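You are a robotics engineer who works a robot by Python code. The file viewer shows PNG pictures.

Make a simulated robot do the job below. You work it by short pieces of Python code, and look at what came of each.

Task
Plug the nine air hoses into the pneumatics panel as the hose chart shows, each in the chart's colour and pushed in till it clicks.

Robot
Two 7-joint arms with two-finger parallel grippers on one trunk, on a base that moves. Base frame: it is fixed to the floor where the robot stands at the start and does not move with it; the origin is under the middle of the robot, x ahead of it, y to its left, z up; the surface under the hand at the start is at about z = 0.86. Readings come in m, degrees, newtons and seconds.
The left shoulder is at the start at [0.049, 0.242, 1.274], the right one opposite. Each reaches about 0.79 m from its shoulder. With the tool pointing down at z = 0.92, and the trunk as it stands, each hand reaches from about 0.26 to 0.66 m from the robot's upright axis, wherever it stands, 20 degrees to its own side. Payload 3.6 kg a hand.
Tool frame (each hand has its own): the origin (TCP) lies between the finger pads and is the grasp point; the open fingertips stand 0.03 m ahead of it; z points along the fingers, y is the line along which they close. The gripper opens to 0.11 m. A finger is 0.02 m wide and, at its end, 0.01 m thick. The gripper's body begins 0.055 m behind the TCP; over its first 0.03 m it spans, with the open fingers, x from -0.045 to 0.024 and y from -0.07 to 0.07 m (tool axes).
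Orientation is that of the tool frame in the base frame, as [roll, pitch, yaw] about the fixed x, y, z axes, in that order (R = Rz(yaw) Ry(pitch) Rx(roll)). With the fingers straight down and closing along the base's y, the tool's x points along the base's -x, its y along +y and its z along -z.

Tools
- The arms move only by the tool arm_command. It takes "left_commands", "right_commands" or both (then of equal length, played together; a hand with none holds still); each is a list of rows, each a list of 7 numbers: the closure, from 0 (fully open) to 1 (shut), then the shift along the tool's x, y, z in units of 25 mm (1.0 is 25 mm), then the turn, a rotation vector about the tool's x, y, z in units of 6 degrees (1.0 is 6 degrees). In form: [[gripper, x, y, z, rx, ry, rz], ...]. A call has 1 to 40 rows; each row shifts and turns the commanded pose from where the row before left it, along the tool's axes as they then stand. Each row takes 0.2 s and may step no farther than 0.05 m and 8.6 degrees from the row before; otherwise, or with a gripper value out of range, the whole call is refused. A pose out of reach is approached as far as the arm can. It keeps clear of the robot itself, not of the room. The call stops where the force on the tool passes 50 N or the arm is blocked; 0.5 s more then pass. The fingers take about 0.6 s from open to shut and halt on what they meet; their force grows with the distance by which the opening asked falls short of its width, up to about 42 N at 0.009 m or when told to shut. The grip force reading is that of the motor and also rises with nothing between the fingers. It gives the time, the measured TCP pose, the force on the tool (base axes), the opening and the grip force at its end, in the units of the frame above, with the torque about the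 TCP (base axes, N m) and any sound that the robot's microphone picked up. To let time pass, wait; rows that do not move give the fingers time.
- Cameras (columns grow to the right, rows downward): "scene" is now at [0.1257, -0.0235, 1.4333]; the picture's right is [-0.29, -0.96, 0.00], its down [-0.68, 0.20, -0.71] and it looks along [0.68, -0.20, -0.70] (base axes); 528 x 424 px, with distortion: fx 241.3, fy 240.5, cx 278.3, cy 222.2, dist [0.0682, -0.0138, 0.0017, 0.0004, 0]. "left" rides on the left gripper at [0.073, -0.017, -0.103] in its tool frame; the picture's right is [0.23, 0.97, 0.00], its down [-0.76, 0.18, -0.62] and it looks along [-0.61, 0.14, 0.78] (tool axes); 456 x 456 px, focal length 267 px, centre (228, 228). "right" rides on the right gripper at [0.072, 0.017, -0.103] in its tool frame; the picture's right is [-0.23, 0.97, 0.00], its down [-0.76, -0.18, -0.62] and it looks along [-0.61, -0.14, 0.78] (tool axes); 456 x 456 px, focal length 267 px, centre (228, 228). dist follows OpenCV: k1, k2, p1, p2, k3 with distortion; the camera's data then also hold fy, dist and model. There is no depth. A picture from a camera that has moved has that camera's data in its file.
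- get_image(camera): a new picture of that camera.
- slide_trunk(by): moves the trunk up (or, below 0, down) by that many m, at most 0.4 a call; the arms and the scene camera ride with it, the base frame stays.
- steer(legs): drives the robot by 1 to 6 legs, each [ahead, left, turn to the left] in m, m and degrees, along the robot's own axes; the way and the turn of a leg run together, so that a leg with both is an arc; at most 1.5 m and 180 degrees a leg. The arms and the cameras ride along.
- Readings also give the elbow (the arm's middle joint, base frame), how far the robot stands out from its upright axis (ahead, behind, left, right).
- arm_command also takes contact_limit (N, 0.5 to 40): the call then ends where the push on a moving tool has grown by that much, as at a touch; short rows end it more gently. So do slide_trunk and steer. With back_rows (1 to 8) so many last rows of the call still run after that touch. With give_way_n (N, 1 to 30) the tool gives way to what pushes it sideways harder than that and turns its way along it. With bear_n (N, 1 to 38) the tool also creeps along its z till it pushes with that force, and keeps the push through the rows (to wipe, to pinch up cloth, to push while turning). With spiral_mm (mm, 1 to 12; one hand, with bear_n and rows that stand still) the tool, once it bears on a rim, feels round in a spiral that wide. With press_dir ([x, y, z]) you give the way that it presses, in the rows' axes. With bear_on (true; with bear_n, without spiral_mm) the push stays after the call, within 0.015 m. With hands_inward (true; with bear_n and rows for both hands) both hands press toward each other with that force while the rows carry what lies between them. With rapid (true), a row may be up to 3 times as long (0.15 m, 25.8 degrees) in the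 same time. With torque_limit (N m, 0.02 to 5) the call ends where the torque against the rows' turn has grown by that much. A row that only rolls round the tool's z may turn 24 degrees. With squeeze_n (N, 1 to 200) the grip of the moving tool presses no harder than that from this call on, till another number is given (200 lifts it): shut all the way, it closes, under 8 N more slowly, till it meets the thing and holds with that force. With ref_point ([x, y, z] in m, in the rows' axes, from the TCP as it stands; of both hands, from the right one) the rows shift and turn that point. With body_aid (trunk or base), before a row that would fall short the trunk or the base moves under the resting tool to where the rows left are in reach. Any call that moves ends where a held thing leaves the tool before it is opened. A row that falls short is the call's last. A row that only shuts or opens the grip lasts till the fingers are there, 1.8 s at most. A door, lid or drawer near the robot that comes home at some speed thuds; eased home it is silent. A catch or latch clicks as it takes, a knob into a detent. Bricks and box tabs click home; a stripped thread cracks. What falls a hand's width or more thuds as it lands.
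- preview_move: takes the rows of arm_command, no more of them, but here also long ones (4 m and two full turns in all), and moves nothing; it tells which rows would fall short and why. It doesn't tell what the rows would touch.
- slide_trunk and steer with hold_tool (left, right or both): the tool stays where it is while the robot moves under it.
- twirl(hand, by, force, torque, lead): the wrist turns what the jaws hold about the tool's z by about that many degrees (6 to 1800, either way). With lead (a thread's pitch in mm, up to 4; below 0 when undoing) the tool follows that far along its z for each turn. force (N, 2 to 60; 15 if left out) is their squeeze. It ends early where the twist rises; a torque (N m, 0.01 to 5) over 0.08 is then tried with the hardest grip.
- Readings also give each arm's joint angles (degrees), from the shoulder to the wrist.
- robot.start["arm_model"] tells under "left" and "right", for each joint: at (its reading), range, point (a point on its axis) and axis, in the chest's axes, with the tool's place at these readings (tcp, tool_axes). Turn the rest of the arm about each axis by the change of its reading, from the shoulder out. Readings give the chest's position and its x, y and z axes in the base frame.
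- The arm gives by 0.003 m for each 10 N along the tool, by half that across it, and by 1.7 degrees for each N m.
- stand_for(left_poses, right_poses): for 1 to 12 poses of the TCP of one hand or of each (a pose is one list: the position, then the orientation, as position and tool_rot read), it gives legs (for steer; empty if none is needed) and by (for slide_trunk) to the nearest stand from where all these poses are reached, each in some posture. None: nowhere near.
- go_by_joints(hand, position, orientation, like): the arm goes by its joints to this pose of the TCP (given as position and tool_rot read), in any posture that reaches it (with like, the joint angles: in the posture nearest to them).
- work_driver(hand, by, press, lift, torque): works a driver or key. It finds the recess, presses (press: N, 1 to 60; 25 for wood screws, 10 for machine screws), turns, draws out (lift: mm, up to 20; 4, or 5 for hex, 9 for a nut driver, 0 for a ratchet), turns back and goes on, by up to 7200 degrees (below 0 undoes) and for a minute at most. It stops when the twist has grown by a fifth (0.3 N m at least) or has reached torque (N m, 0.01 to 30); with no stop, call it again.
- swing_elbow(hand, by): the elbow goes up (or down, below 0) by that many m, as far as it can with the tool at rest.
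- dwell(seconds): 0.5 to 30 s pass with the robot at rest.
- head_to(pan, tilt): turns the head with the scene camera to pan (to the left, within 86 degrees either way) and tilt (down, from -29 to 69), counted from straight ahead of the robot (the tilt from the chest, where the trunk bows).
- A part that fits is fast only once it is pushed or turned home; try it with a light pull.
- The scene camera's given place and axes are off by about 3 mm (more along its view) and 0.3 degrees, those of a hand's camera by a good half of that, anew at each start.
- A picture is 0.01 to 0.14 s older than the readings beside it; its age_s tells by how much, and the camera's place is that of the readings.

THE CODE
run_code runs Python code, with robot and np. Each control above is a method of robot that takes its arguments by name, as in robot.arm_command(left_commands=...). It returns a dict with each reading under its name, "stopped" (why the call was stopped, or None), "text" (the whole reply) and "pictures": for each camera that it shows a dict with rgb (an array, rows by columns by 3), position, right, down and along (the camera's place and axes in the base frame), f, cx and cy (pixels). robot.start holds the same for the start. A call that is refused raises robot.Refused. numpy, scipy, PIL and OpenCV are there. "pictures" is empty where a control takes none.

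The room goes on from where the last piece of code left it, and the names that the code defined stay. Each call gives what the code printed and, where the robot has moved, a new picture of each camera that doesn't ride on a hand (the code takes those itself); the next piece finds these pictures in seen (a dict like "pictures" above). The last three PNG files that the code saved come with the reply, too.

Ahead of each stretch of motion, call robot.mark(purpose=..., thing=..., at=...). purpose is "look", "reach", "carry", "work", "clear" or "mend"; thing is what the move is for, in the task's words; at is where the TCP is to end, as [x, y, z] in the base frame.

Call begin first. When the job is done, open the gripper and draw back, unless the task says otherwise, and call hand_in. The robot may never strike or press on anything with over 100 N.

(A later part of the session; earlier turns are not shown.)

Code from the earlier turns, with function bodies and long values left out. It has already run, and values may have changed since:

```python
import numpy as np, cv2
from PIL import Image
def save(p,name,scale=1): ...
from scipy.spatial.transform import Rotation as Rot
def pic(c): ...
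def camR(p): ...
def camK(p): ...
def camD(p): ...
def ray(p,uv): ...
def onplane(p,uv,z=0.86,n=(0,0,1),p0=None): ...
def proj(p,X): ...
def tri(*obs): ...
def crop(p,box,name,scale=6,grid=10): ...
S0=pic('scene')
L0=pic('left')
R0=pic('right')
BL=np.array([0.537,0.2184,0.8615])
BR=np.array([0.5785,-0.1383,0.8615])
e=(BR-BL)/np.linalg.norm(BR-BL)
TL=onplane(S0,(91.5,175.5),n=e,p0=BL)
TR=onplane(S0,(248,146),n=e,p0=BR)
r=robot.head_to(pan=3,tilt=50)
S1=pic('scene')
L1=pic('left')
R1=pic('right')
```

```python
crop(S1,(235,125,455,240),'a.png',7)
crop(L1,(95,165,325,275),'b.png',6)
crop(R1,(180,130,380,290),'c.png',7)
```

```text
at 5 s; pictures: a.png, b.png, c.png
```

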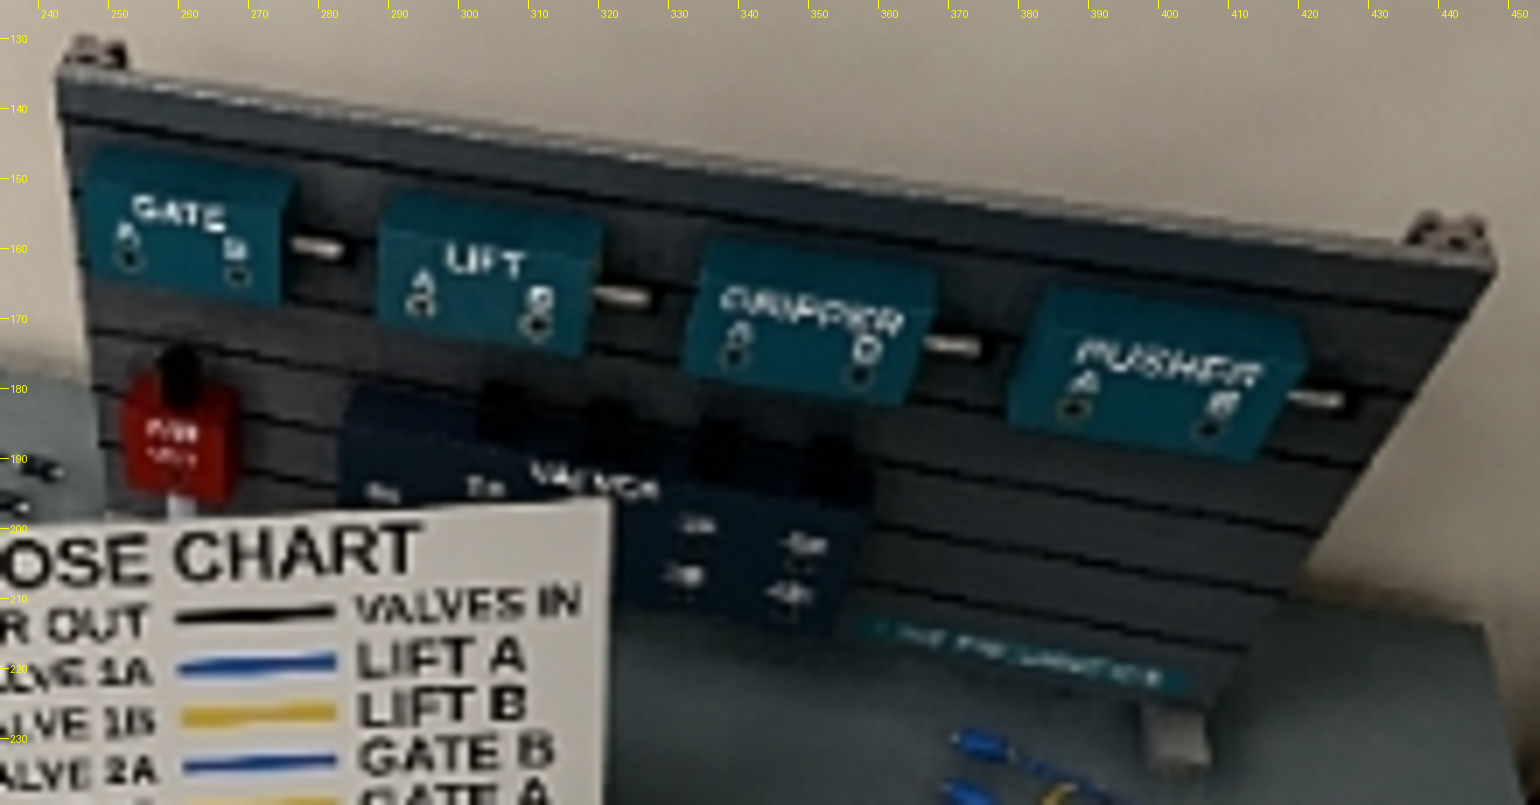

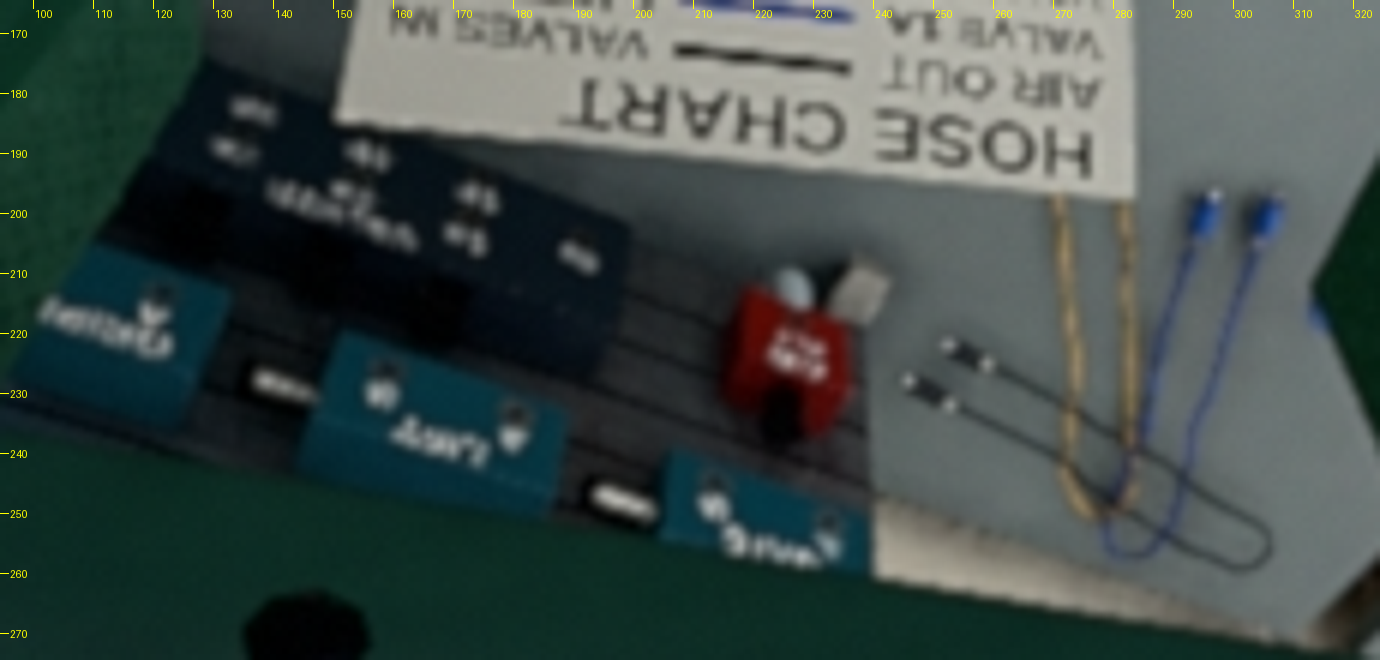

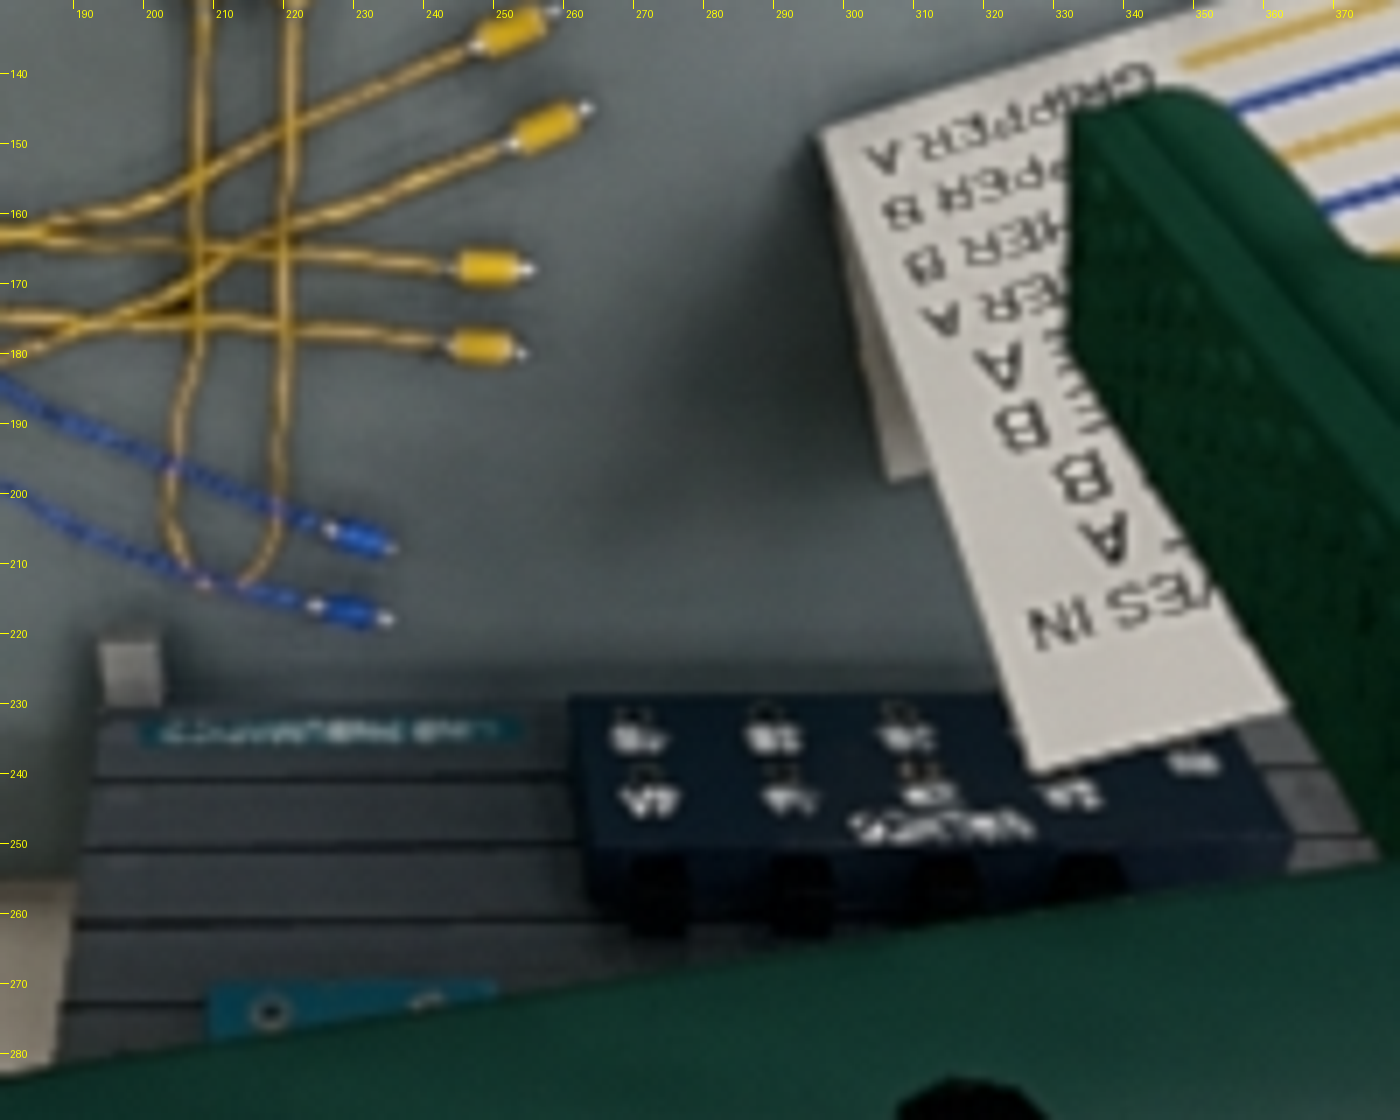

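```python
obs=dict(
 gateA=[(S0,(142,126)),(S1,(253,161.5)),(L1,(232.6,251.5))],
 gateB=[(S0,(166.2,125.8)),(S1,(268.5,163.8)),(L1,(213.8,245.2))],
 liftA=[(S0,(204.8,125.2)),(S1,(294.6,168)),(L1,(180.3,233))],
 liftB=[(S1,(311.2,170.8)),(L1,(158.7,226.2))],
 gripA=[(S0,(264,123.5)),(S1,(339.5,175.3)),(L1,(121,213.8))],
 gripB=[(S0,(285.7,122.8)),(S1,(357.4,178))],
 pushA=[(S0,(321.3,121.4)),(S1,(387.8,182.7)),(R1,(240.5,273))],
 pushB=[(S0,(342.7,120.5)),(S1,(407.3,185.6)),(R1,(218.2,274.2))],
 v3A=[(S0,(266.7,166.3)),(R1,(291,240.3))],
 v4A=[(S0,(285.2,165.4)),(R1,(271.8,240.3)),(S1,(348.7,205))],
 v3B=[(S0,(267.2,177)),(R1,(288.8,231.6))],
 v4B=[(S0,(285,176)),(R1,(269.8,231.8))],
 air=[(S1,(259.7,192.5)),(L1,(227.5,219))],
 pTL=[(S0,(114,88.5)),(S1,(242.5,135.5))],
 pTR=[(S0,(377.5,83.2)),(S1,(448,163))],
 chTR=[(S0,(248,146)),(S1,(322,195.7)),(L1,(150,185)),(R1,(326.8,239.8))],
 chTL=[(S0,(91.5,175.5)),(L1,(283.5,197.3))],
)
P={}
for k,o in obs.items():
    X,e_=tri(*o);P[k]=X;print(k,X,e_)
print('chart foot',onplane(R1,(306.5,198.5),0.864))
for n,uv in dict(FL=(97.5,266),FR=(486,371),BR=(446.5,214),BL=(182,168)).items(): print(n,onplane(S1,uv))
print('panel base',onplane(R1,(194,230.5)),onplane(R1,(194,221),0.88),onplane(L1,(239,216),0.88))
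```

```text
gateA [0.9086 0.1487 1.1286] [0.0021, 0.0025, 0.0044]
gateB [0.8969 0.0846 1.1277] [0.0017, 0.0021, 0.0038]
liftA [ 0.8703 -0.0223  1.1299] [0.0018, 0.0034, 0.0049]
liftB [ 0.8575 -0.0882  1.1303] [0.004, 0.004]
gripA [ 0.8379 -0.1945  1.1283] [0.0028, 0.0027, 0.0055]
gripB [ 0.8243 -0.2565  1.1279] [0.0006, 0.0006]
pushA [ 0.8132 -0.3705  1.1195] [0.0033, 0.0019, 0.0035]
pushB [ 0.8016 -0.437   1.119 ] [0.0024, 0.0022, 0.0022]
v3A [ 0.8545 -0.1996  0.969 ] [0.0011, 0.0011]
v4A [ 0.8372 -0.2628  0.9704] [0.002, 0.0015, 0.0023]
v3B [ 0.8513 -0.1992  0.9261] [0.0012, 0.0012]
v4B [ 0.8381 -0.2642  0.9258] [0.002, 0.002]
air [0.9223 0.1334 0.9426] [0.0029, 0.0029]
pTL [0.9543 0.1901 1.2145] [0.0005, 0.0005]
pTR [ 0.8114 -0.5313  1.2119] [0.0001, 0.0001]
chTR [ 0.7331 -0.1226  1.118 ] [0.0026, 0.0027, 0.004, 0.0021]
chTL [0.6851 0.2353 1.1207] [0.0015, 0.0015]
chart foot [ 0.7677 -0.1205  0.864 ]
FL [0.5501 0.7447 0.86  ]
FR [ 0.2685 -0.6055  0.86  ]
BR [ 0.9063 -0.7419  0.86  ]
BL [1.188  0.6116 0.86  ]
panel base [ 0.8194 -0.5475  0.86  ] [ 0.7617 -0.5271  0.88  ] [0.9422 0.1826 0.88  ]
at 5 s; pictures: none, as the robot has not moved
```

```python
YAW=np.radians(-11.6)
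RP=Rot.from_euler('z',YAW).as_matrix()   # panel axes (a ahead, b left, z) -> base
def toP(X): return np.array(X,float)@RP
def toB(X): return np.array(X,float)@RP.T
for k in P: print(k,toP(P[k]))
from PIL import ImageDraw
def topmap(p,name,ar=(0.35,1.08),br=(-0.58,0.88),z=0.865,res=0.001,step=0.1):
    A=np.arange(ar[1],ar[0],-res);B=np.arange(br[1],br[0],-res)
    BB,AA=np.meshgrid(B,A);X=toB(np.stack([AA,BB,np.full_like(AA,z)],-1).reshape(-1,3))
    Xc=(X-p['position'])@camR(p);x=Xc[:,0]/Xc[:,2];y=Xc[:,1]/Xc[:,2];k=camD(p);r2=x*x+y*y
    g=1+k[0]*r2+k[1]*r2**2
    u=(x*g+2*k[2]*x*y+k[3]*(r2+2*x*x))*p['f']+p['cx'];v=(y*g+k[2]*(r2+2*y*y)+2*k[3]*x*y)*p.get('fy',p['f'])+p['cy']
    u[(Xc[:,2]<0.01)|(r2>3.5)]=-10
    im=cv2.remap(p['rgb'].astype(np.uint8),u.reshape(AA.shape).astype(np.float32),v.reshape(AA.shape).astype(np.float32),cv2.INTER_CUBIC)
    im=Image.fromarray(im);d=ImageDraw.Draw(im)
    for a in np.arange(np.ceil(ar[0]/step)*step,ar[1],step):
        for b in np.arange(np.ceil(br[0]/step)*step,br[1],step):
            x,y=(br[1]-b)/res,(ar[1]-a)/res;d.line([(x-3,y),(x+3,y)],fill=(255,0,0));d.line([(x,y-3),(x,y+3)],fill=(255,0,0))
        d.text((2,(ar[1]-a)/res),'%.2f'%a,fill=(255,255,0))
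    for b in np.arange(np.ceil(br[0]/step)*step,br[1],step): d.text(((br[1]-b)/res,2),'%.2f'%b,fill=(255,255,0))
    if name: im.save(name)
    return im
topmap(S1,'a.png');topmap(L1,'b.png');topmap(R0,'c.png',ar=(0.38,0.9),br=(-0.55,0.0),res=0.0005,step=0.05)
```

```text
gateA [0.8602 0.3284 1.1286]
gateB [0.8616 0.2632 1.1277]
liftA [0.857  0.1531 1.1299]
liftB [0.8577 0.0861 1.1303]
gripA [ 0.8599 -0.022   1.1283]
gripB [ 0.859  -0.0855  1.1279]
pushA [ 0.8711 -0.1994  1.1195]
pushB [ 0.8731 -0.2669  1.119 ]
v3A [ 0.8772 -0.0237  0.969 ]
v4A [ 0.8729 -0.0891  0.9704]
v3B [ 0.874  -0.0239  0.9261]
v4B [ 0.8741 -0.0902  0.9258]
air [0.8767 0.3161 0.9426]
pTL [0.8965 0.3781 1.2145]
pTR [ 0.9016 -0.3573  1.2119]
chTR [0.7428 0.0273 1.118 ]
chTL [0.6238 0.3683 1.1207]
at 5 s; pictures: a.png, b.png, c.png
```

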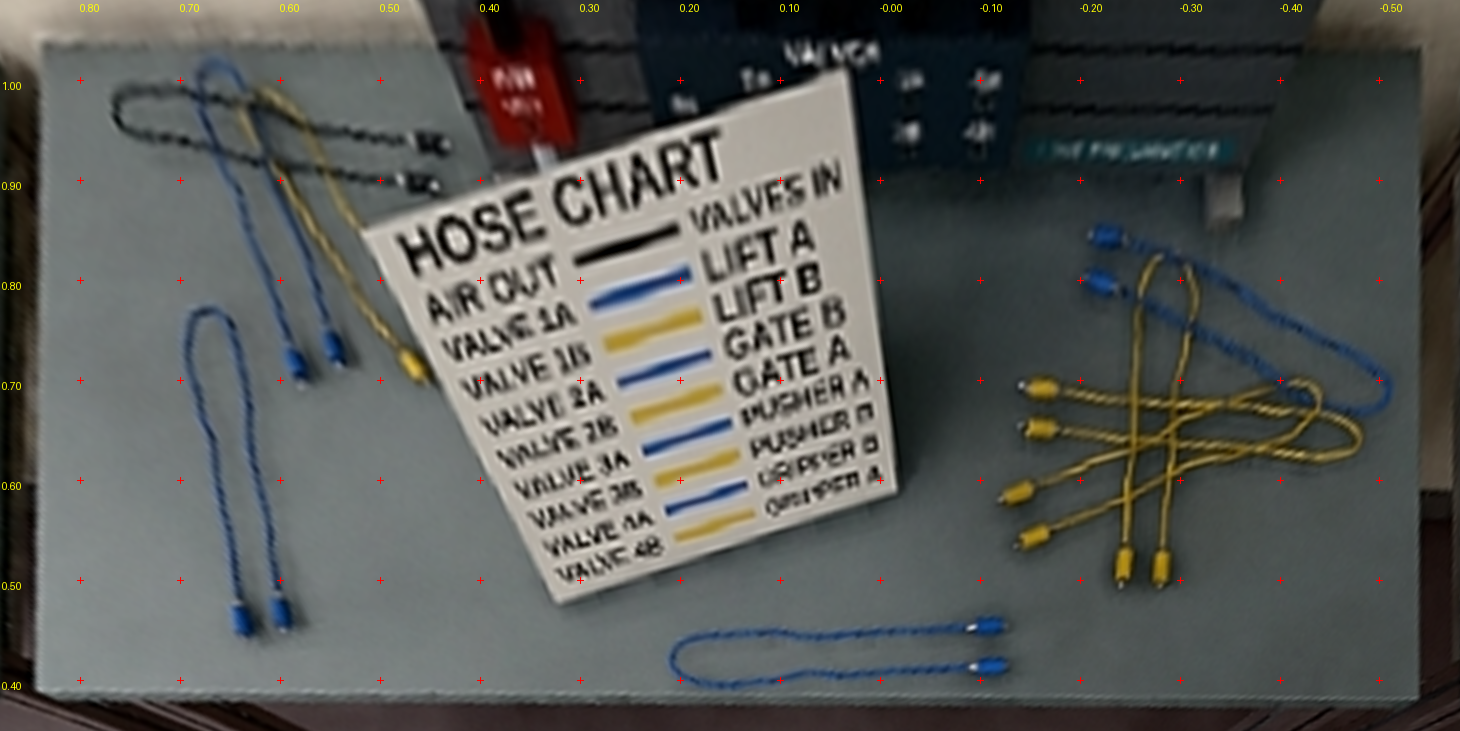

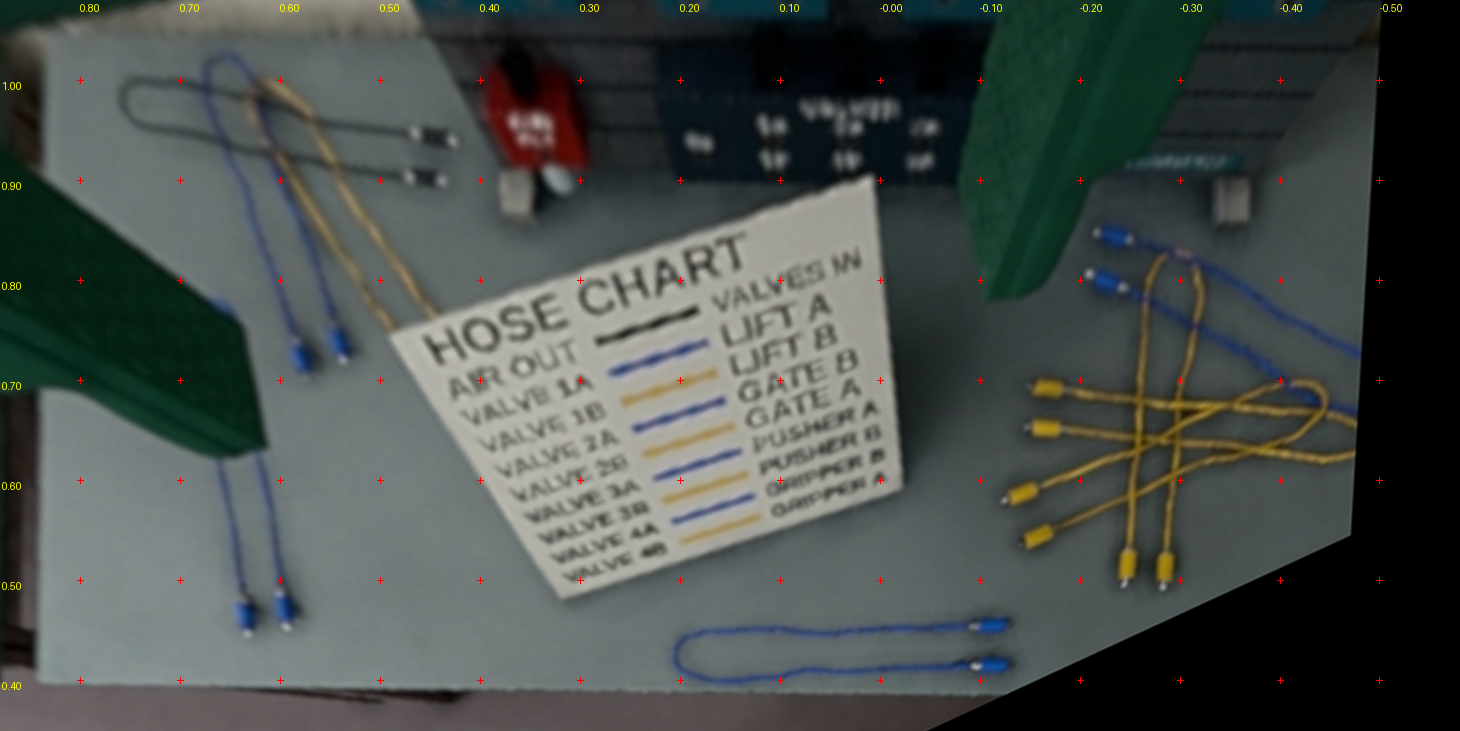

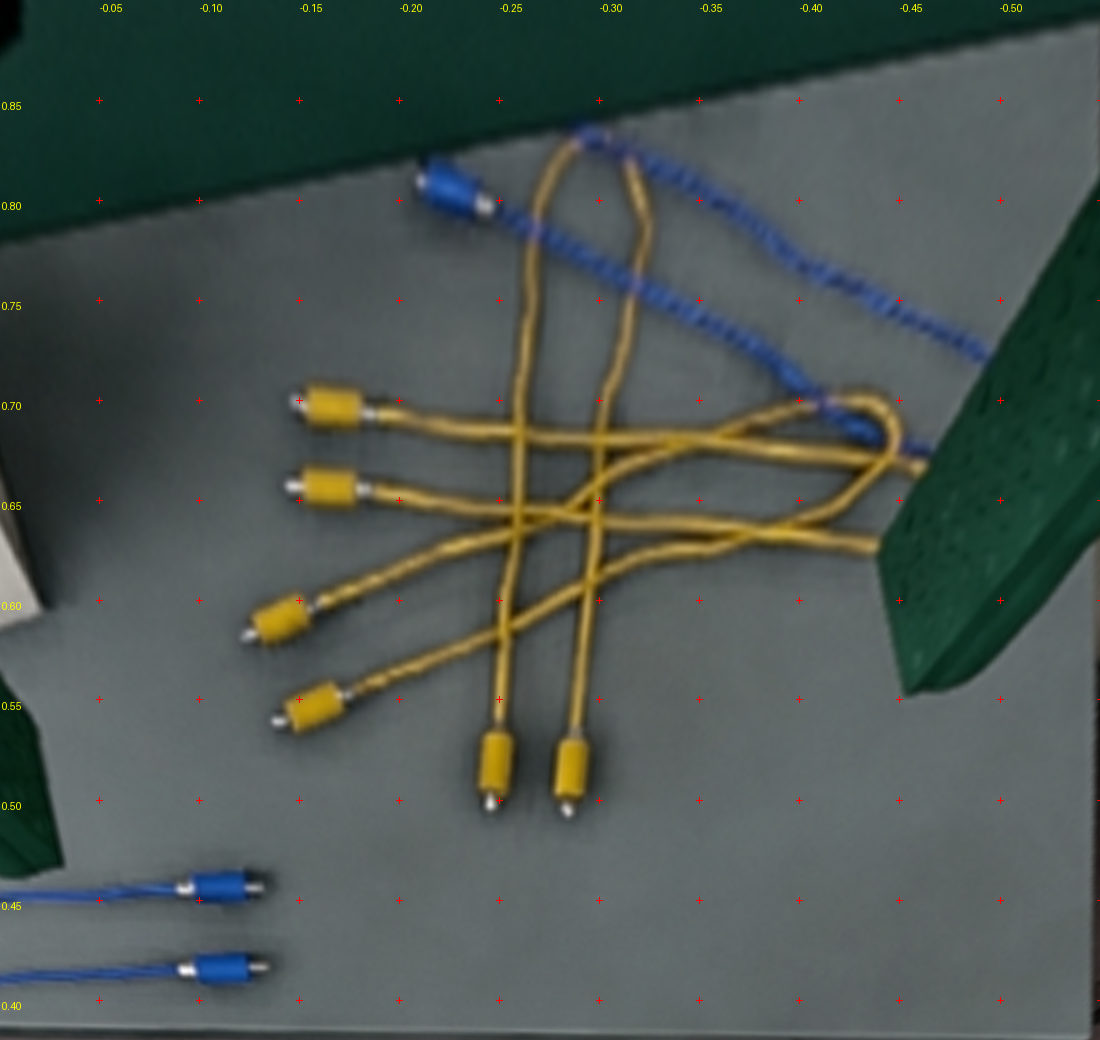

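```python
AM=robot.start['arm_model']
def fk(h,q,full=False):
    m=AM[h];R=np.eye(3);t=np.zeros(3);pts=[];axs=[]
    for i in range(7):
        p0=np.array(m['point'][i]);ax=np.array(m['axis'][i]);ax=ax/np.linalg.norm(ax)
        pts.append(R@p0+t);axs.append(R@ax)
        Ri=Rot.from_rotvec(ax*np.radians(q[i]-m['at'][i])).as_matrix()
        t=R@(p0-Ri@p0)+t;R=R@Ri
    tcp=R@np.array(m['tcp'])+t;Rt=R@np.array(m['tool_axes']).T
    return (tcp,Rt,np.array(pts),np.array(axs)) if full else (tcp,Rt)
ST=r
def chest(r): return np.array(r['chest position']),np.array(r['chest axes']).T
for h in ['left','right']:
    c,Rc=chest(r);t,Rt,pts,axs=fk(h,r[h+'_joint angles'],True);print(c+Rc@t,r[h+'_position'],c+Rc@pts[3],r[h+'_elbow']);print(Rc@Rt)
    print(np.linalg.norm(np.diff(np.vstack([pts,t]),axis=0),axis=1))
def toolR(psi,th=30,roll=0):
    # plug heading psi (deg, panel axes), lean th; returns base-frame rotation
    ps=np.radians(psi)+YAW;t=np.radians(th);d=np.array([np.cos(ps),np.sin(ps),0]);ez=np.array([0,0,1.])
    z=np.sin(t)*d-np.cos(t)*ez;x=-np.cos(t)*d-np.sin(t)*ez
    return Rot.from_rotvec(d*np.radians(roll)).as_matrix()@np.array([x,np.cross(z,x),z]).T
def rpy(R): return Rot.from_matrix(R).as_euler('xyz',degrees=True)
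def pose(Xp,psi,th=30):
    R=toolR(psi,th);return list(toB(Xp)-0.026*R[:,2])+list(rpy(R))
print(robot.stand_for(right_poses=[pose((0.855,-0.09,0.926),0),pose((0.855,0.04,0.926),0),pose((0.85,-0.267,1.125),0),pose((0.85,0.086,1.125),0)])['text'])
print(robot.stand_for(right_poses=[pose((0.855,-0.09,0.926),0),pose((0.855,0.04,0.926),0),pose((0.85,-0.267,1.125),0),pose((0.655,-0.165,0.868),90),pose((0.52,-0.25,0.868),175),pose((0.415,-0.11,0.868),-90)])['text'])
print(robot.stand_for(right_poses=[pose((1.0,-0.09,0.926),0)])['text'])
print(robot.stand_for(right_poses=[pose((1.1,-0.09,0.926),0)])['text'])
for uv in [(37,4),(45,38),(207,30),(203,3)]: print(onplane(S0,uv,n=(1,0,0),p0=(0.388,0,0))-np.array(robot.start['left_position']))
crop(S0,(370,0,528,240),'a.png',5);crop(S0,(20,0,250,160),'b.png',6)
```

```text
[0.4113 0.0125 1.644 ] [0.4119, 0.0127, 1.6445] [0.2579 0.2516 1.7787] [0.2563, 0.2511, 1.7807]
[[-1.     -0.0026 -0.0011]
 [-0.0027  1.      0.0002]
 [ 0.0011  0.0003 -1.    ]]
[0.0681 0.0936 0.2203 0.0967 0.1959 0.0551 0.1349]
[ 0.292  -0.2901  1.5533] [0.2926, -0.2906, 1.5529] [ 0.05   -0.4255  1.8271] [0.0508, -0.4244, 1.8292]
[[-1.     -0.0014  0.0006]
 [-0.0014  1.      0.0014]
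 [-0.0006  0.0013 -1.    ]]
[0.068  0.0936 0.2204 0.0967 0.1957 0.055  0.135 ]
legs: [[0.225, 0.075, 0.0]]
by: -0.4
legs: [[0.225, 0.075, 0.0]]
by: -0.3
legs: [[0.3, 0.0, 0.0], [0.0, 0.0, 15.0]]
by: -0.3
legs: [[0.225, -0.225, 0.0], [0.0, 0.0, 60.0]]
by: -0.4
[-0.0242  0.0542  0.0709]
[-0.0242  0.0604  0.0531]
[-0.0242 -0.0531  0.0562]
[-0.0242 -0.0536  0.072 ]
at 5 s; pictures: scene, a.png, b.png
```

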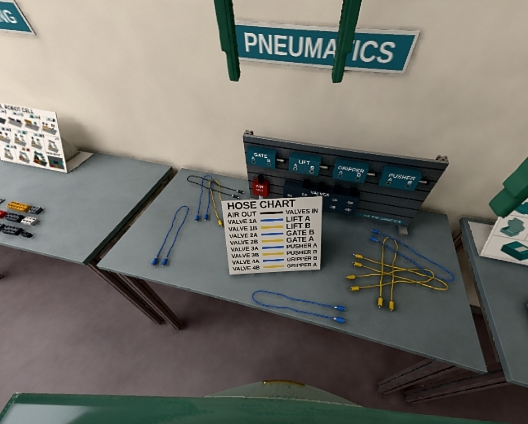

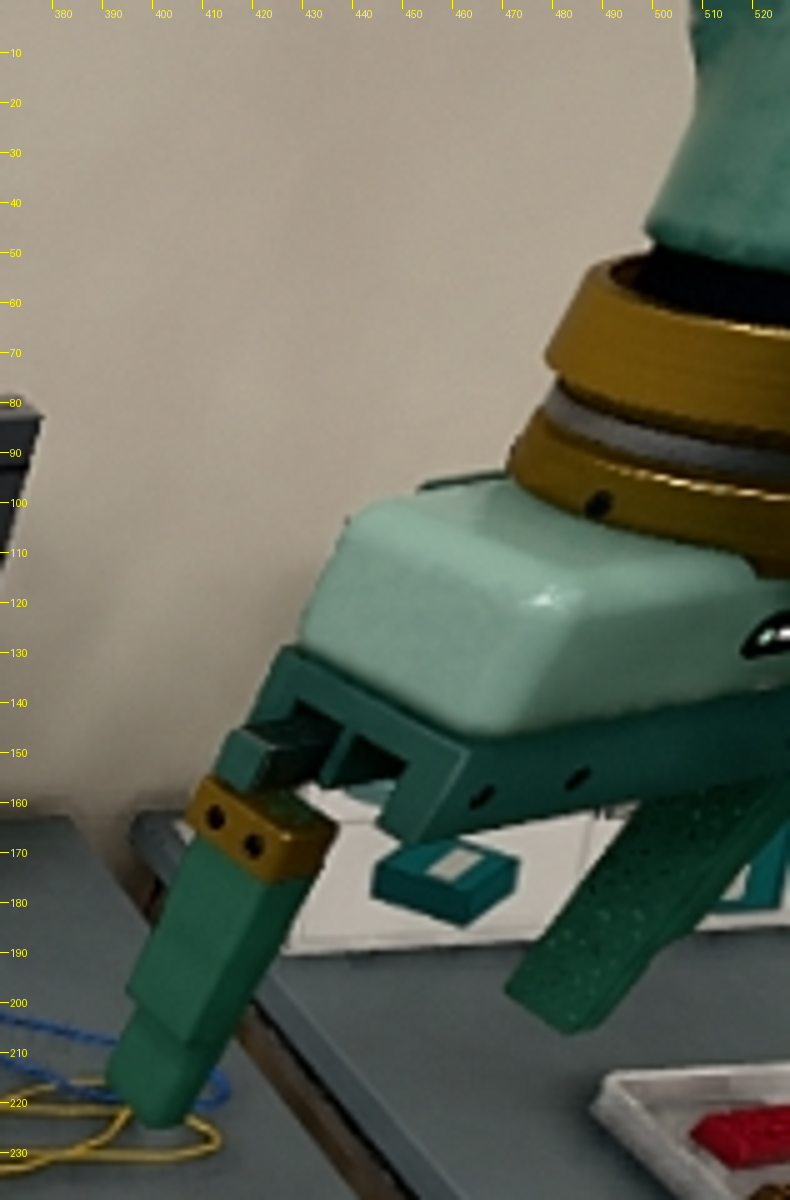

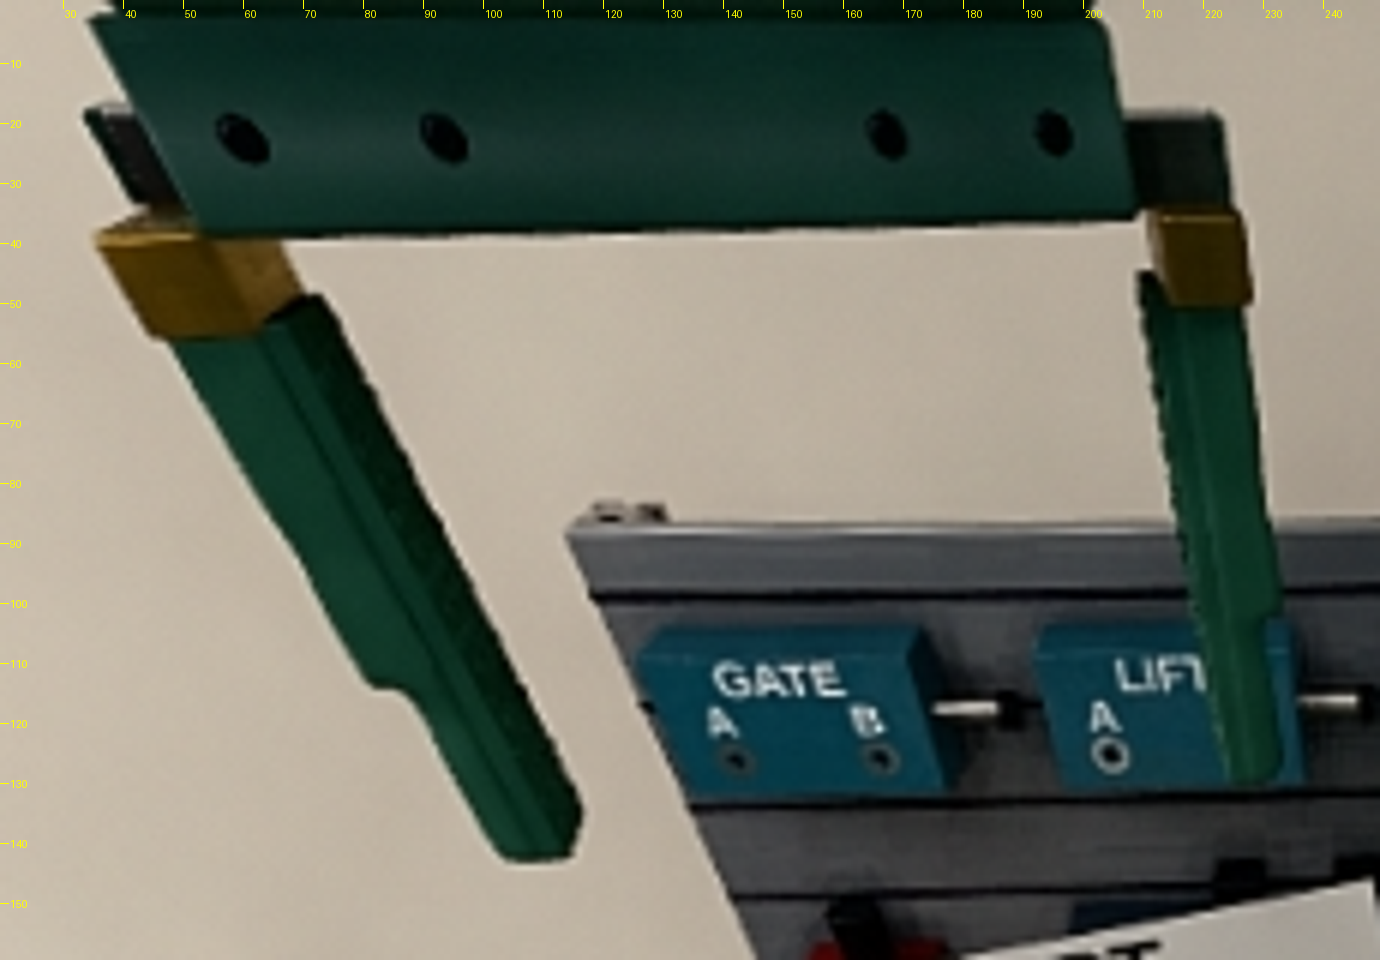

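```python
def _rot(ax,a):
    x,y,z=ax;c=np.cos(a);s=np.sin(a);C=1-c
    return np.array([[c+x*x*C,x*y*C-z*s,x*z*C+y*s],[y*x*C+z*s,c+y*y*C,y*z*C-x*s],[z*x*C-y*s,z*y*C+x*s,c+z*z*C]])
_M={h:dict(p=np.array(AM[h]['point']),ax=np.array(AM[h]['axis'])/np.linalg.norm(AM[h]['axis'],axis=1)[:,None],at=np.array(AM[h]['at']),rg=np.array(AM[h]['range']),tcp=np.array(AM[h]['tcp']),Rt=Rot.from_matrix(np.array(AM[h]['tool_axes']).T).as_matrix()) for h in AM}
def fk(h,q,full=False):
    m=_M[h];R=np.eye(3);t=np.zeros(3);pts=np.empty((7,3));axs=np.empty((7,3));dq=np.radians(np.array(q)-m['at'])
    for i in range(7):
        p0=m['p'][i];pts[i]=R@p0+t;axs[i]=R@m['ax'][i];Ri=_rot(m['ax'][i],dq[i]);t=R@(p0-Ri@p0)+t;R=R@Ri
    return (R@m['tcp']+t,R@m['Rt'],pts,axs) if full else (R@m['tcp']+t,R@m['Rt'])
def rv(R): return cv2.Rodrigues(R)[0].ravel()
def ik(h,q0,X,R,ch,it=60,null=None,tol=3e-4):
    c,Rc=ch;Xc=Rc.T@(X-c);Rg=Rc.T@R;q=np.array(q0,float);rg=_M[h]['rg']
    for k in range(it):
        t,Rt,pts,axs=fk(h,q,True);e=np.r_[Xc-t,0.2*rv(Rg@Rt.T)]
        if np.linalg.norm(e)<tol and (null is None or k>6): return q,True
        J=np.vstack([np.cross(axs,t-pts).T,0.2*axs.T]);w=np.ones(7)
        for _ in range(2):
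            Jw=J*w;Ji=Jw.T@np.linalg.inv(Jw@Jw.T+2e-4*np.eye(6));dq=w*(Ji@e)
            if null is not None and k<6: dq=dq+w*((np.eye(7)-Ji@Jw)@null(q))
            bad=((q<=rg[:,0]+2.01)&(dq<0))|((q>=rg[:,1]-2.01)&(dq>0))
            if not bad.any(): break
            w[bad]=0
        m=np.abs(dq).max()
        if m>0.3: dq*=0.3/m
        q=np.clip(q+np.degrees(dq),rg[:,0]+2,rg[:,1]-2)
    return q,np.linalg.norm(e)<tol*3
def standch(a,b,hd=0,z=1.275,bow=4.6):
    Rz=Rot.from_euler('z',np.radians(hd)+YAW).as_matrix()
    return toB((a,b,z))+Rz@np.array([0.36*np.sin(np.radians(bow)),0,0]),Rz@Rot.from_euler('y',bow,degrees=True).as_matrix()
def elbowP(h,q,ch): return toP(ch[0]+ch[1]@fk(h,q,True)[2][3])
def tcp_for(Xp,psi,th=30):
    R=toolR(psi,th);return toB(Xp)-0.026*R[:,2],R
rng=np.random.default_rng(0)
def allik(h,X,R,ch,n=60):
    rg=_M[h]['rg'];out=[]
    for i in range(n):
        q,ok=ik(h,rng.uniform(rg[:,0],rg[:,1]),X,R,ch)
        if ok and all(np.abs(q-o).max()>20 for o in out): out.append(q)
    return sorted(out,key=lambda q:(np.sign(q[5]),elbowP(h,q,ch)[2]))
ch=standch(0.21,0.08)
for nm,Xp,psi in [('v4B',(0.855,-0.09,0.926),0),('pushB',(0.85,-0.267,1.125),0),('Y3',(0.655,-0.165,0.868),90),('Y1',(0.52,-0.25,0.868),175),('Bf',(0.415,-0.11,0.868),-90)]:
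    print(nm)
    for q in allik('right',*tcp_for(Xp,psi),ch): print('  ',q.round(0),elbowP('right',q,ch).round(2))
```

```text
v4B
   [ 42.  -4.  -8.  72.  26. -96.  38.] [ 0.47 -0.14  1.04]
   [ 43. -20.  16.  72.   5. -91.  19.] [ 0.46 -0.06  1.06]
   [ 51.  16. -42.  72.  50. -90.  60.] [ 0.5  -0.23  1.08]
   [ 63.  24. -67.  72.  62. -80.  69.] [ 0.52 -0.26  1.13]
   [ 79.  27. -94.  72.  72. -66.  77.] [ 0.54 -0.28  1.19]
   [  92.   23. -117.   72.   79.  -53.   81.] [ 0.55 -0.26  1.25]
   [ 104.   13. -145.   72.   90.  -33.   84.] [ 0.57 -0.21  1.3 ]
   [ 44.   5. -21.  72. 159.  95. 170.] [ 0.48 -0.18  1.05]
   [ 42. -16.   9.  72. 135.  93. 149.] [ 0.46 -0.08  1.05]
   [  65.   25.  -69.   72. -162.   79. -155.] [ 0.52 -0.27  1.14]
   [  88.   25. -110.   72. -134.   58. -131.] [ 0.55 -0.27  1.23]
   [ 104.   13. -145.   72. -107.   33. -113.] [ 0.57 -0.21  1.3 ]
pushB
   [  60.   22.   -8.   80.   71. -130.   51.] [ 0.51 -0.27  1.13]
   [  67.   -9.   33.   80.   23. -130.   16.] [ 0.54 -0.13  1.15]
   [  66.   37.  -31.   80.   83. -115.   56.] [ 0.5  -0.34  1.17]
   [  74.  -17.   49.   80.    2. -120.   -1.] [ 0.55 -0.09  1.19]
   [ 95.  50. -83.  80.  98. -84.  56.] [ 0.48 -0.38  1.28]
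   [ 127.   42. -137.   80.  116.  -53.   46.] [ 0.48 -0.36  1.39]
   [125. -17. 133.  80. -84. -56. -45.] [ 0.53 -0.09  1.41]
   [-47. 145.  28.  80. 127. -43.  39.] [ 0.48 -0.33  1.42]
   [ 71. -14.  42.  80. 103. 124.  99.] [ 0.55 -0.1   1.17]
   [  72.   42.  -44.   80. -160.  107.  169.] [ 0.49 -0.36  1.2 ]
   [ 106.   50. -100.   80. -120.   75. -168.] [ 0.48 -0.38  1.31]
   [ -63.  133.   61.   80. -107.   64. -164.] [ 0.48 -0.37  1.35]
   [ 124.   44. -132.   80.  -96.   56. -162.] [ 0.48 -0.36  1.38]
   [121. -20. 125.  80.  71.  62. 102.] [ 0.54 -0.08  1.39]
   [ -50.  141.   36.   80.  -85.   48. -162.] [ 0.48 -0.34  1.4 ]
Y3
   [  25.   -1.   22.   90.   94. -161.  -29.] [ 0.39 -0.17  0.99]
   [ 29.  42. -31.  90. 105. -97. -40.] [ 0.38 -0.36  1.06]
   [ 46.  54. -61.  90. 112. -75. -47.] [ 0.4  -0.4   1.13]
   [ 63.  57. -87.  90. 119. -62. -53.] [ 0.43 -0.41  1.17]
   [  92.   51. -129.   90.  140.  -41.  -71.] [ 0.47 -0.39  1.25]
   [  93.  -19.  132.   90.  -52.  -92. -139.] [ 0.56 -0.08  1.25]
   [ 22.  10.   9.  90. 162. 144.  34.] [ 0.38 -0.22  0.99]
   [  23.   30.  -13.   90. -156.  115.   67.] [ 0.37 -0.31  1.02]
   [  28.   42.  -29.   90. -135.   98.   80.] [ 0.38 -0.36  1.06]
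   [  43.   53.  -57.   90. -113.   78.   90.] [ 0.4  -0.39  1.12]
   [  84.   54. -117.   90.  -74.   47.   92.] [ 0.46 -0.4   1.22]
   [ 93. -19. 131.  90.  74.  92. -14.] [ 0.56 -0.08  1.25]
   [  97.   48. -138.   90.  -51.   37.   83.] [ 0.48 -0.38  1.26]
Y1
   [  25.   45.  -32.   97.  135. -158.  -75.] [ 0.36 -0.37  1.07]
   [  63.   59.  -89.   97.  125. -107. -103.] [ 0.42 -0.41  1.18]
   [  97.  -20.  138.   97. -102.  -68.  148.] [ 0.56 -0.07  1.27]
   [  38.   54.  -53.   97. -150.  131.   -7.] [ 0.38 -0.4   1.11]
   [  80.   58. -112.   97. -109.   94.   13.] [ 0.44 -0.41  1.22]
   [ 96. -21. 136.  97.  42.  69. -71.] [ 0.56 -0.07  1.26]
   [ 101.   47. -145.   97.  -84.   72.   16.] [ 0.48 -0.38  1.28]
Bf
   [ -22.  -12.  -29.  129.    5. -148.  153.] [ 0.14 -0.08  0.99]
   [  57.   28. -106.  129.  120. -157.  -93.] [ 0.48 -0.28  1.09]
   [  92.    4. -141.  129.  100.  -90. -114.] [ 0.57 -0.16  1.24]
   [ -19.   -7.  -31.  129.   57.  162. -155.] [ 0.16 -0.11  0.98]
   [  73.   21. -123.  129. -162.  126.  -15.] [ 0.53 -0.25  1.15]
   [  85.   12. -134.  129. -144.  106.    2.] [ 0.56 -0.21  1.2 ]
   [  96.   -1. -145.  129. -129.   83.   17.] [ 0.57 -0.14  1.26]
at 5 s; pictures: none, as the robot has not moved
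```

```python
for a in [1.0,1.05,1.1,1.15,1.2,1.3]:
    t=robot.stand_for(right_poses=[pose((a,-0.09,1.1),0)]);print(a,t['text'].replace('\n',' '), toP((t['legs'][0][0],t['legs'][0][1],0)) if t.get('legs') else None)
for a in [0.9,0.95,1.0,1.05]:
    t=robot.stand_for(right_poses=[pose((a,-0.1,1.1),0)],left_poses=[pose((a,0.3,1.1),0)]);print(a,t['text'].replace('\n',' '), toP((t['legs'][0][0],t['legs'][0][1],0)) if t.get('legs') else None)
def wristd(h,X,R,ch):
    sh=ch[0]+ch[1]@_M[h]['p'][1];return np.linalg.norm(X-0.19*R[:,2]-sh)
TR_=dict(v4B=((0.855,-0.09,0.926),0),v1B=((0.855,0.105,0.926),0),liftB=((0.845,0.086,1.125),0),pushB=((0.85,-0.267,1.125),0),Y3=((0.695,-0.165,0.868),88),Y2=((0.59,-0.14,0.868),113),Y1=((0.515,-0.286,0.868),175),Bf=((0.415,-0.11,0.868),-90),Br=((0.845,-0.228,0.868),75))
for st in [(0.2,0.08,0),(0.22,0.1,10),(0.2,0.1,20),(0.2,0.08,30)]:
    ch=standch(*st);print(st,{k:round(wristd('right',*tcp_for(*v),ch),3) for k,v in TR_.items()})
```

```text
1.0 legs: [[0.3, 0.0, 0.0], [0.0, 0.0, 15.0]] by: -0.3 [0.2939 0.0603 0.    ]
1.05 legs: [[0.3, 0.0, 0.0], [0.0, 0.0, 30.0]] by: -0.3 [0.2939 0.0603 0.    ]
1.1 legs: [[0.3, 0.0, 0.0], [0.0, 0.0, 30.0]] by: -0.3 [0.2939 0.0603 0.    ]
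1.15 legs: [[0.3, 0.0, 0.0], [0.0, 0.0, 60.0]] by: -0.3 [0.2939 0.0603 0.    ]
1.2 legs: [[0.3, 0.0, 0.0], [0.0, 0.0, 60.0]] by: -0.3 [0.2939 0.0603 0.    ]
1.3 legs: None by: None None
0.9 legs: [[0.3, 0.0, 0.0], [0.0, 0.0, -15.0]] by: -0.3 [0.2939 0.0603 0.    ]
0.95 legs: [[0.3, 0.0, 0.0], [0.0, 0.0, -15.0]] by: -0.3 [0.2939 0.0603 0.    ]
1.0 legs: [[0.3, 0.0, 0.0], [0.0, 0.0, -15.0]] by: -0.3 [0.2939 0.0603 0.    ]
1.05 legs: None by: None None
(0.2, 0.08, 0) {'v4B': np.float64(0.529), 'v1B': np.float64(0.588), 'liftB': np.float64(0.549), 'pushB': np.float64(0.506), 'Y3': np.float64(0.506), 'Y2': np.float64(0.449), 'Y1': np.float64(0.454), 'Bf': np.float64(0.318), 'Br': np.float64(0.633)}
(0.22, 0.1, 10) {'v4B': np.float64(0.468), 'v1B': np.float64(0.522), 'liftB': np.float64(0.48), 'pushB': np.float64(0.455), 'Y3': np.float64(0.463), 'Y2': np.float64(0.405), 'Y1': np.float64(0.416), 'Bf': np.float64(0.274), 'Br': np.float64(0.589)}
(0.2, 0.1, 20) {'v4B': np.float64(0.449), 'v1B': np.float64(0.498), 'liftB': np.float64(0.455), 'pushB': np.float64(0.444), 'Y3': np.float64(0.454), 'Y2': np.float64(0.396), 'Y1': np.float64(0.411), 'Bf': np.float64(0.259), 'Br': np.float64(0.58)}
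(0.2, 0.08, 30) {'v4B': np.float64(0.417), 'v1B': np.float64(0.467), 'liftB': np.float64(0.422), 'pushB': np.float64(0.414), 'Y3': np.float64(0.429), 'Y2': np.float64(0.372), 'Y1': np.float64(0.389), 'Bf': np.float64(0.247), 'Br': np.float64(0.553)}
at 5 s; pictures: scene
```

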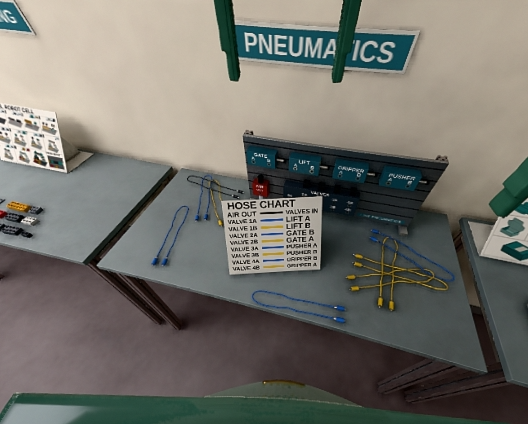

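```python
for Xp in [(0.5,1.3,1.1),(0.5,-1.3,1.1),(1.1,0.6,1.1),(1.2,0.4,1.1),(1.2,0.8,1.1),(1.2,-0.5,1.1),(1.25,-0.1,1.1),(1.15,-0.8,1.1),(-1.2,0,1.1)]:
    t=robot.stand_for(right_poses=[pose(Xp,0)]);print(Xp,t['text'].replace('\n',' '), toP((t['legs'][0][0],t['legs'][0][1],0)) if t.get('legs') else None)
crop(S1,(150,350,450,424),'a.png',4)
for uv in [(285,380),(205,397),(360,405)]:
    print([onplane(S1,uv,z).round(3) for z in (0.2,0.3,0.9,1.2,1.4)])
print(S1['position'])
for uv in [(15,394),(205,397),(360,405),(500,420)]: print([onplane(S1,uv,z).round(3) for z in (1.6,1.65,1.68)])
```

```text
(0.5, 1.3, 1.1) legs: [[0.45, 1.125, 0.0]] by: 0.0 [0.2146 1.1925 0.    ]
(0.5, -1.3, 1.1) legs: [[-0.075, -0.675, 0.0]] by: -0.2 [ 0.0623 -0.6763  0.    ]
(1.1, 0.6, 1.1) legs: [[0.375, 0.45, 0.0], [0.0, 0.0, 60.0]] by: -0.3 [0.2769 0.5162 0.    ]
(1.2, 0.4, 1.1) legs: [[0.375, 0.375, 0.0], [0.0, 0.0, 60.0]] by: -0.3 [0.2919 0.4427 0.    ]
(1.2, 0.8, 1.1) legs: None by: None None
(1.2, -0.5, 1.1) legs: None by: None None
(1.25, -0.1, 1.1) legs: None by: None None
(1.15, -0.8, 1.1) legs: None by: None None
(-1.2, 0, 1.1) legs: [[-0.975, 0.3, 0.0]] by: 0.0 [-1.0154  0.0978  0.    ]
[array([ 0.288, -0.02 ,  0.2  ]), array([ 0.275, -0.019,  0.3  ]), array([ 0.197, -0.009,  0.9  ]), array([ 0.157, -0.004,  1.2  ]), array([ 0.131, -0.001,  1.4  ])]
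[array([0.201, 0.379, 0.2  ]), array([0.193, 0.354, 0.3  ]), array([0.149, 0.207, 0.9  ]), array([0.127, 0.133, 1.2  ]), array([0.112, 0.084, 1.4  ])]
[array([ 0.212, -0.392,  0.2  ]), array([ 0.204, -0.366,  0.3  ]), array([ 0.155, -0.211,  0.9  ]), array([ 0.131, -0.133,  1.2  ]), array([ 0.115, -0.081,  1.4  ])]
[0.0881 0.0038 1.7271]
[array([0.096, 0.113, 1.6  ]), array([0.093, 0.07 , 1.65 ]), array([0.091, 0.044, 1.68 ])]
[array([0.097, 0.035, 1.6  ]), array([0.094, 0.023, 1.65 ]), array([0.092, 0.015, 1.68 ])]
[array([ 0.098, -0.029,  1.6  ]), array([ 0.094, -0.016,  1.65 ]), array([ 0.092, -0.008,  1.68 ])]
[array([ 0.098, -0.082,  1.6  ]), array([ 0.094, -0.049,  1.65 ]), array([ 0.092, -0.028,  1.68 ])]
at 5 s; pictures: scene, a.png
```

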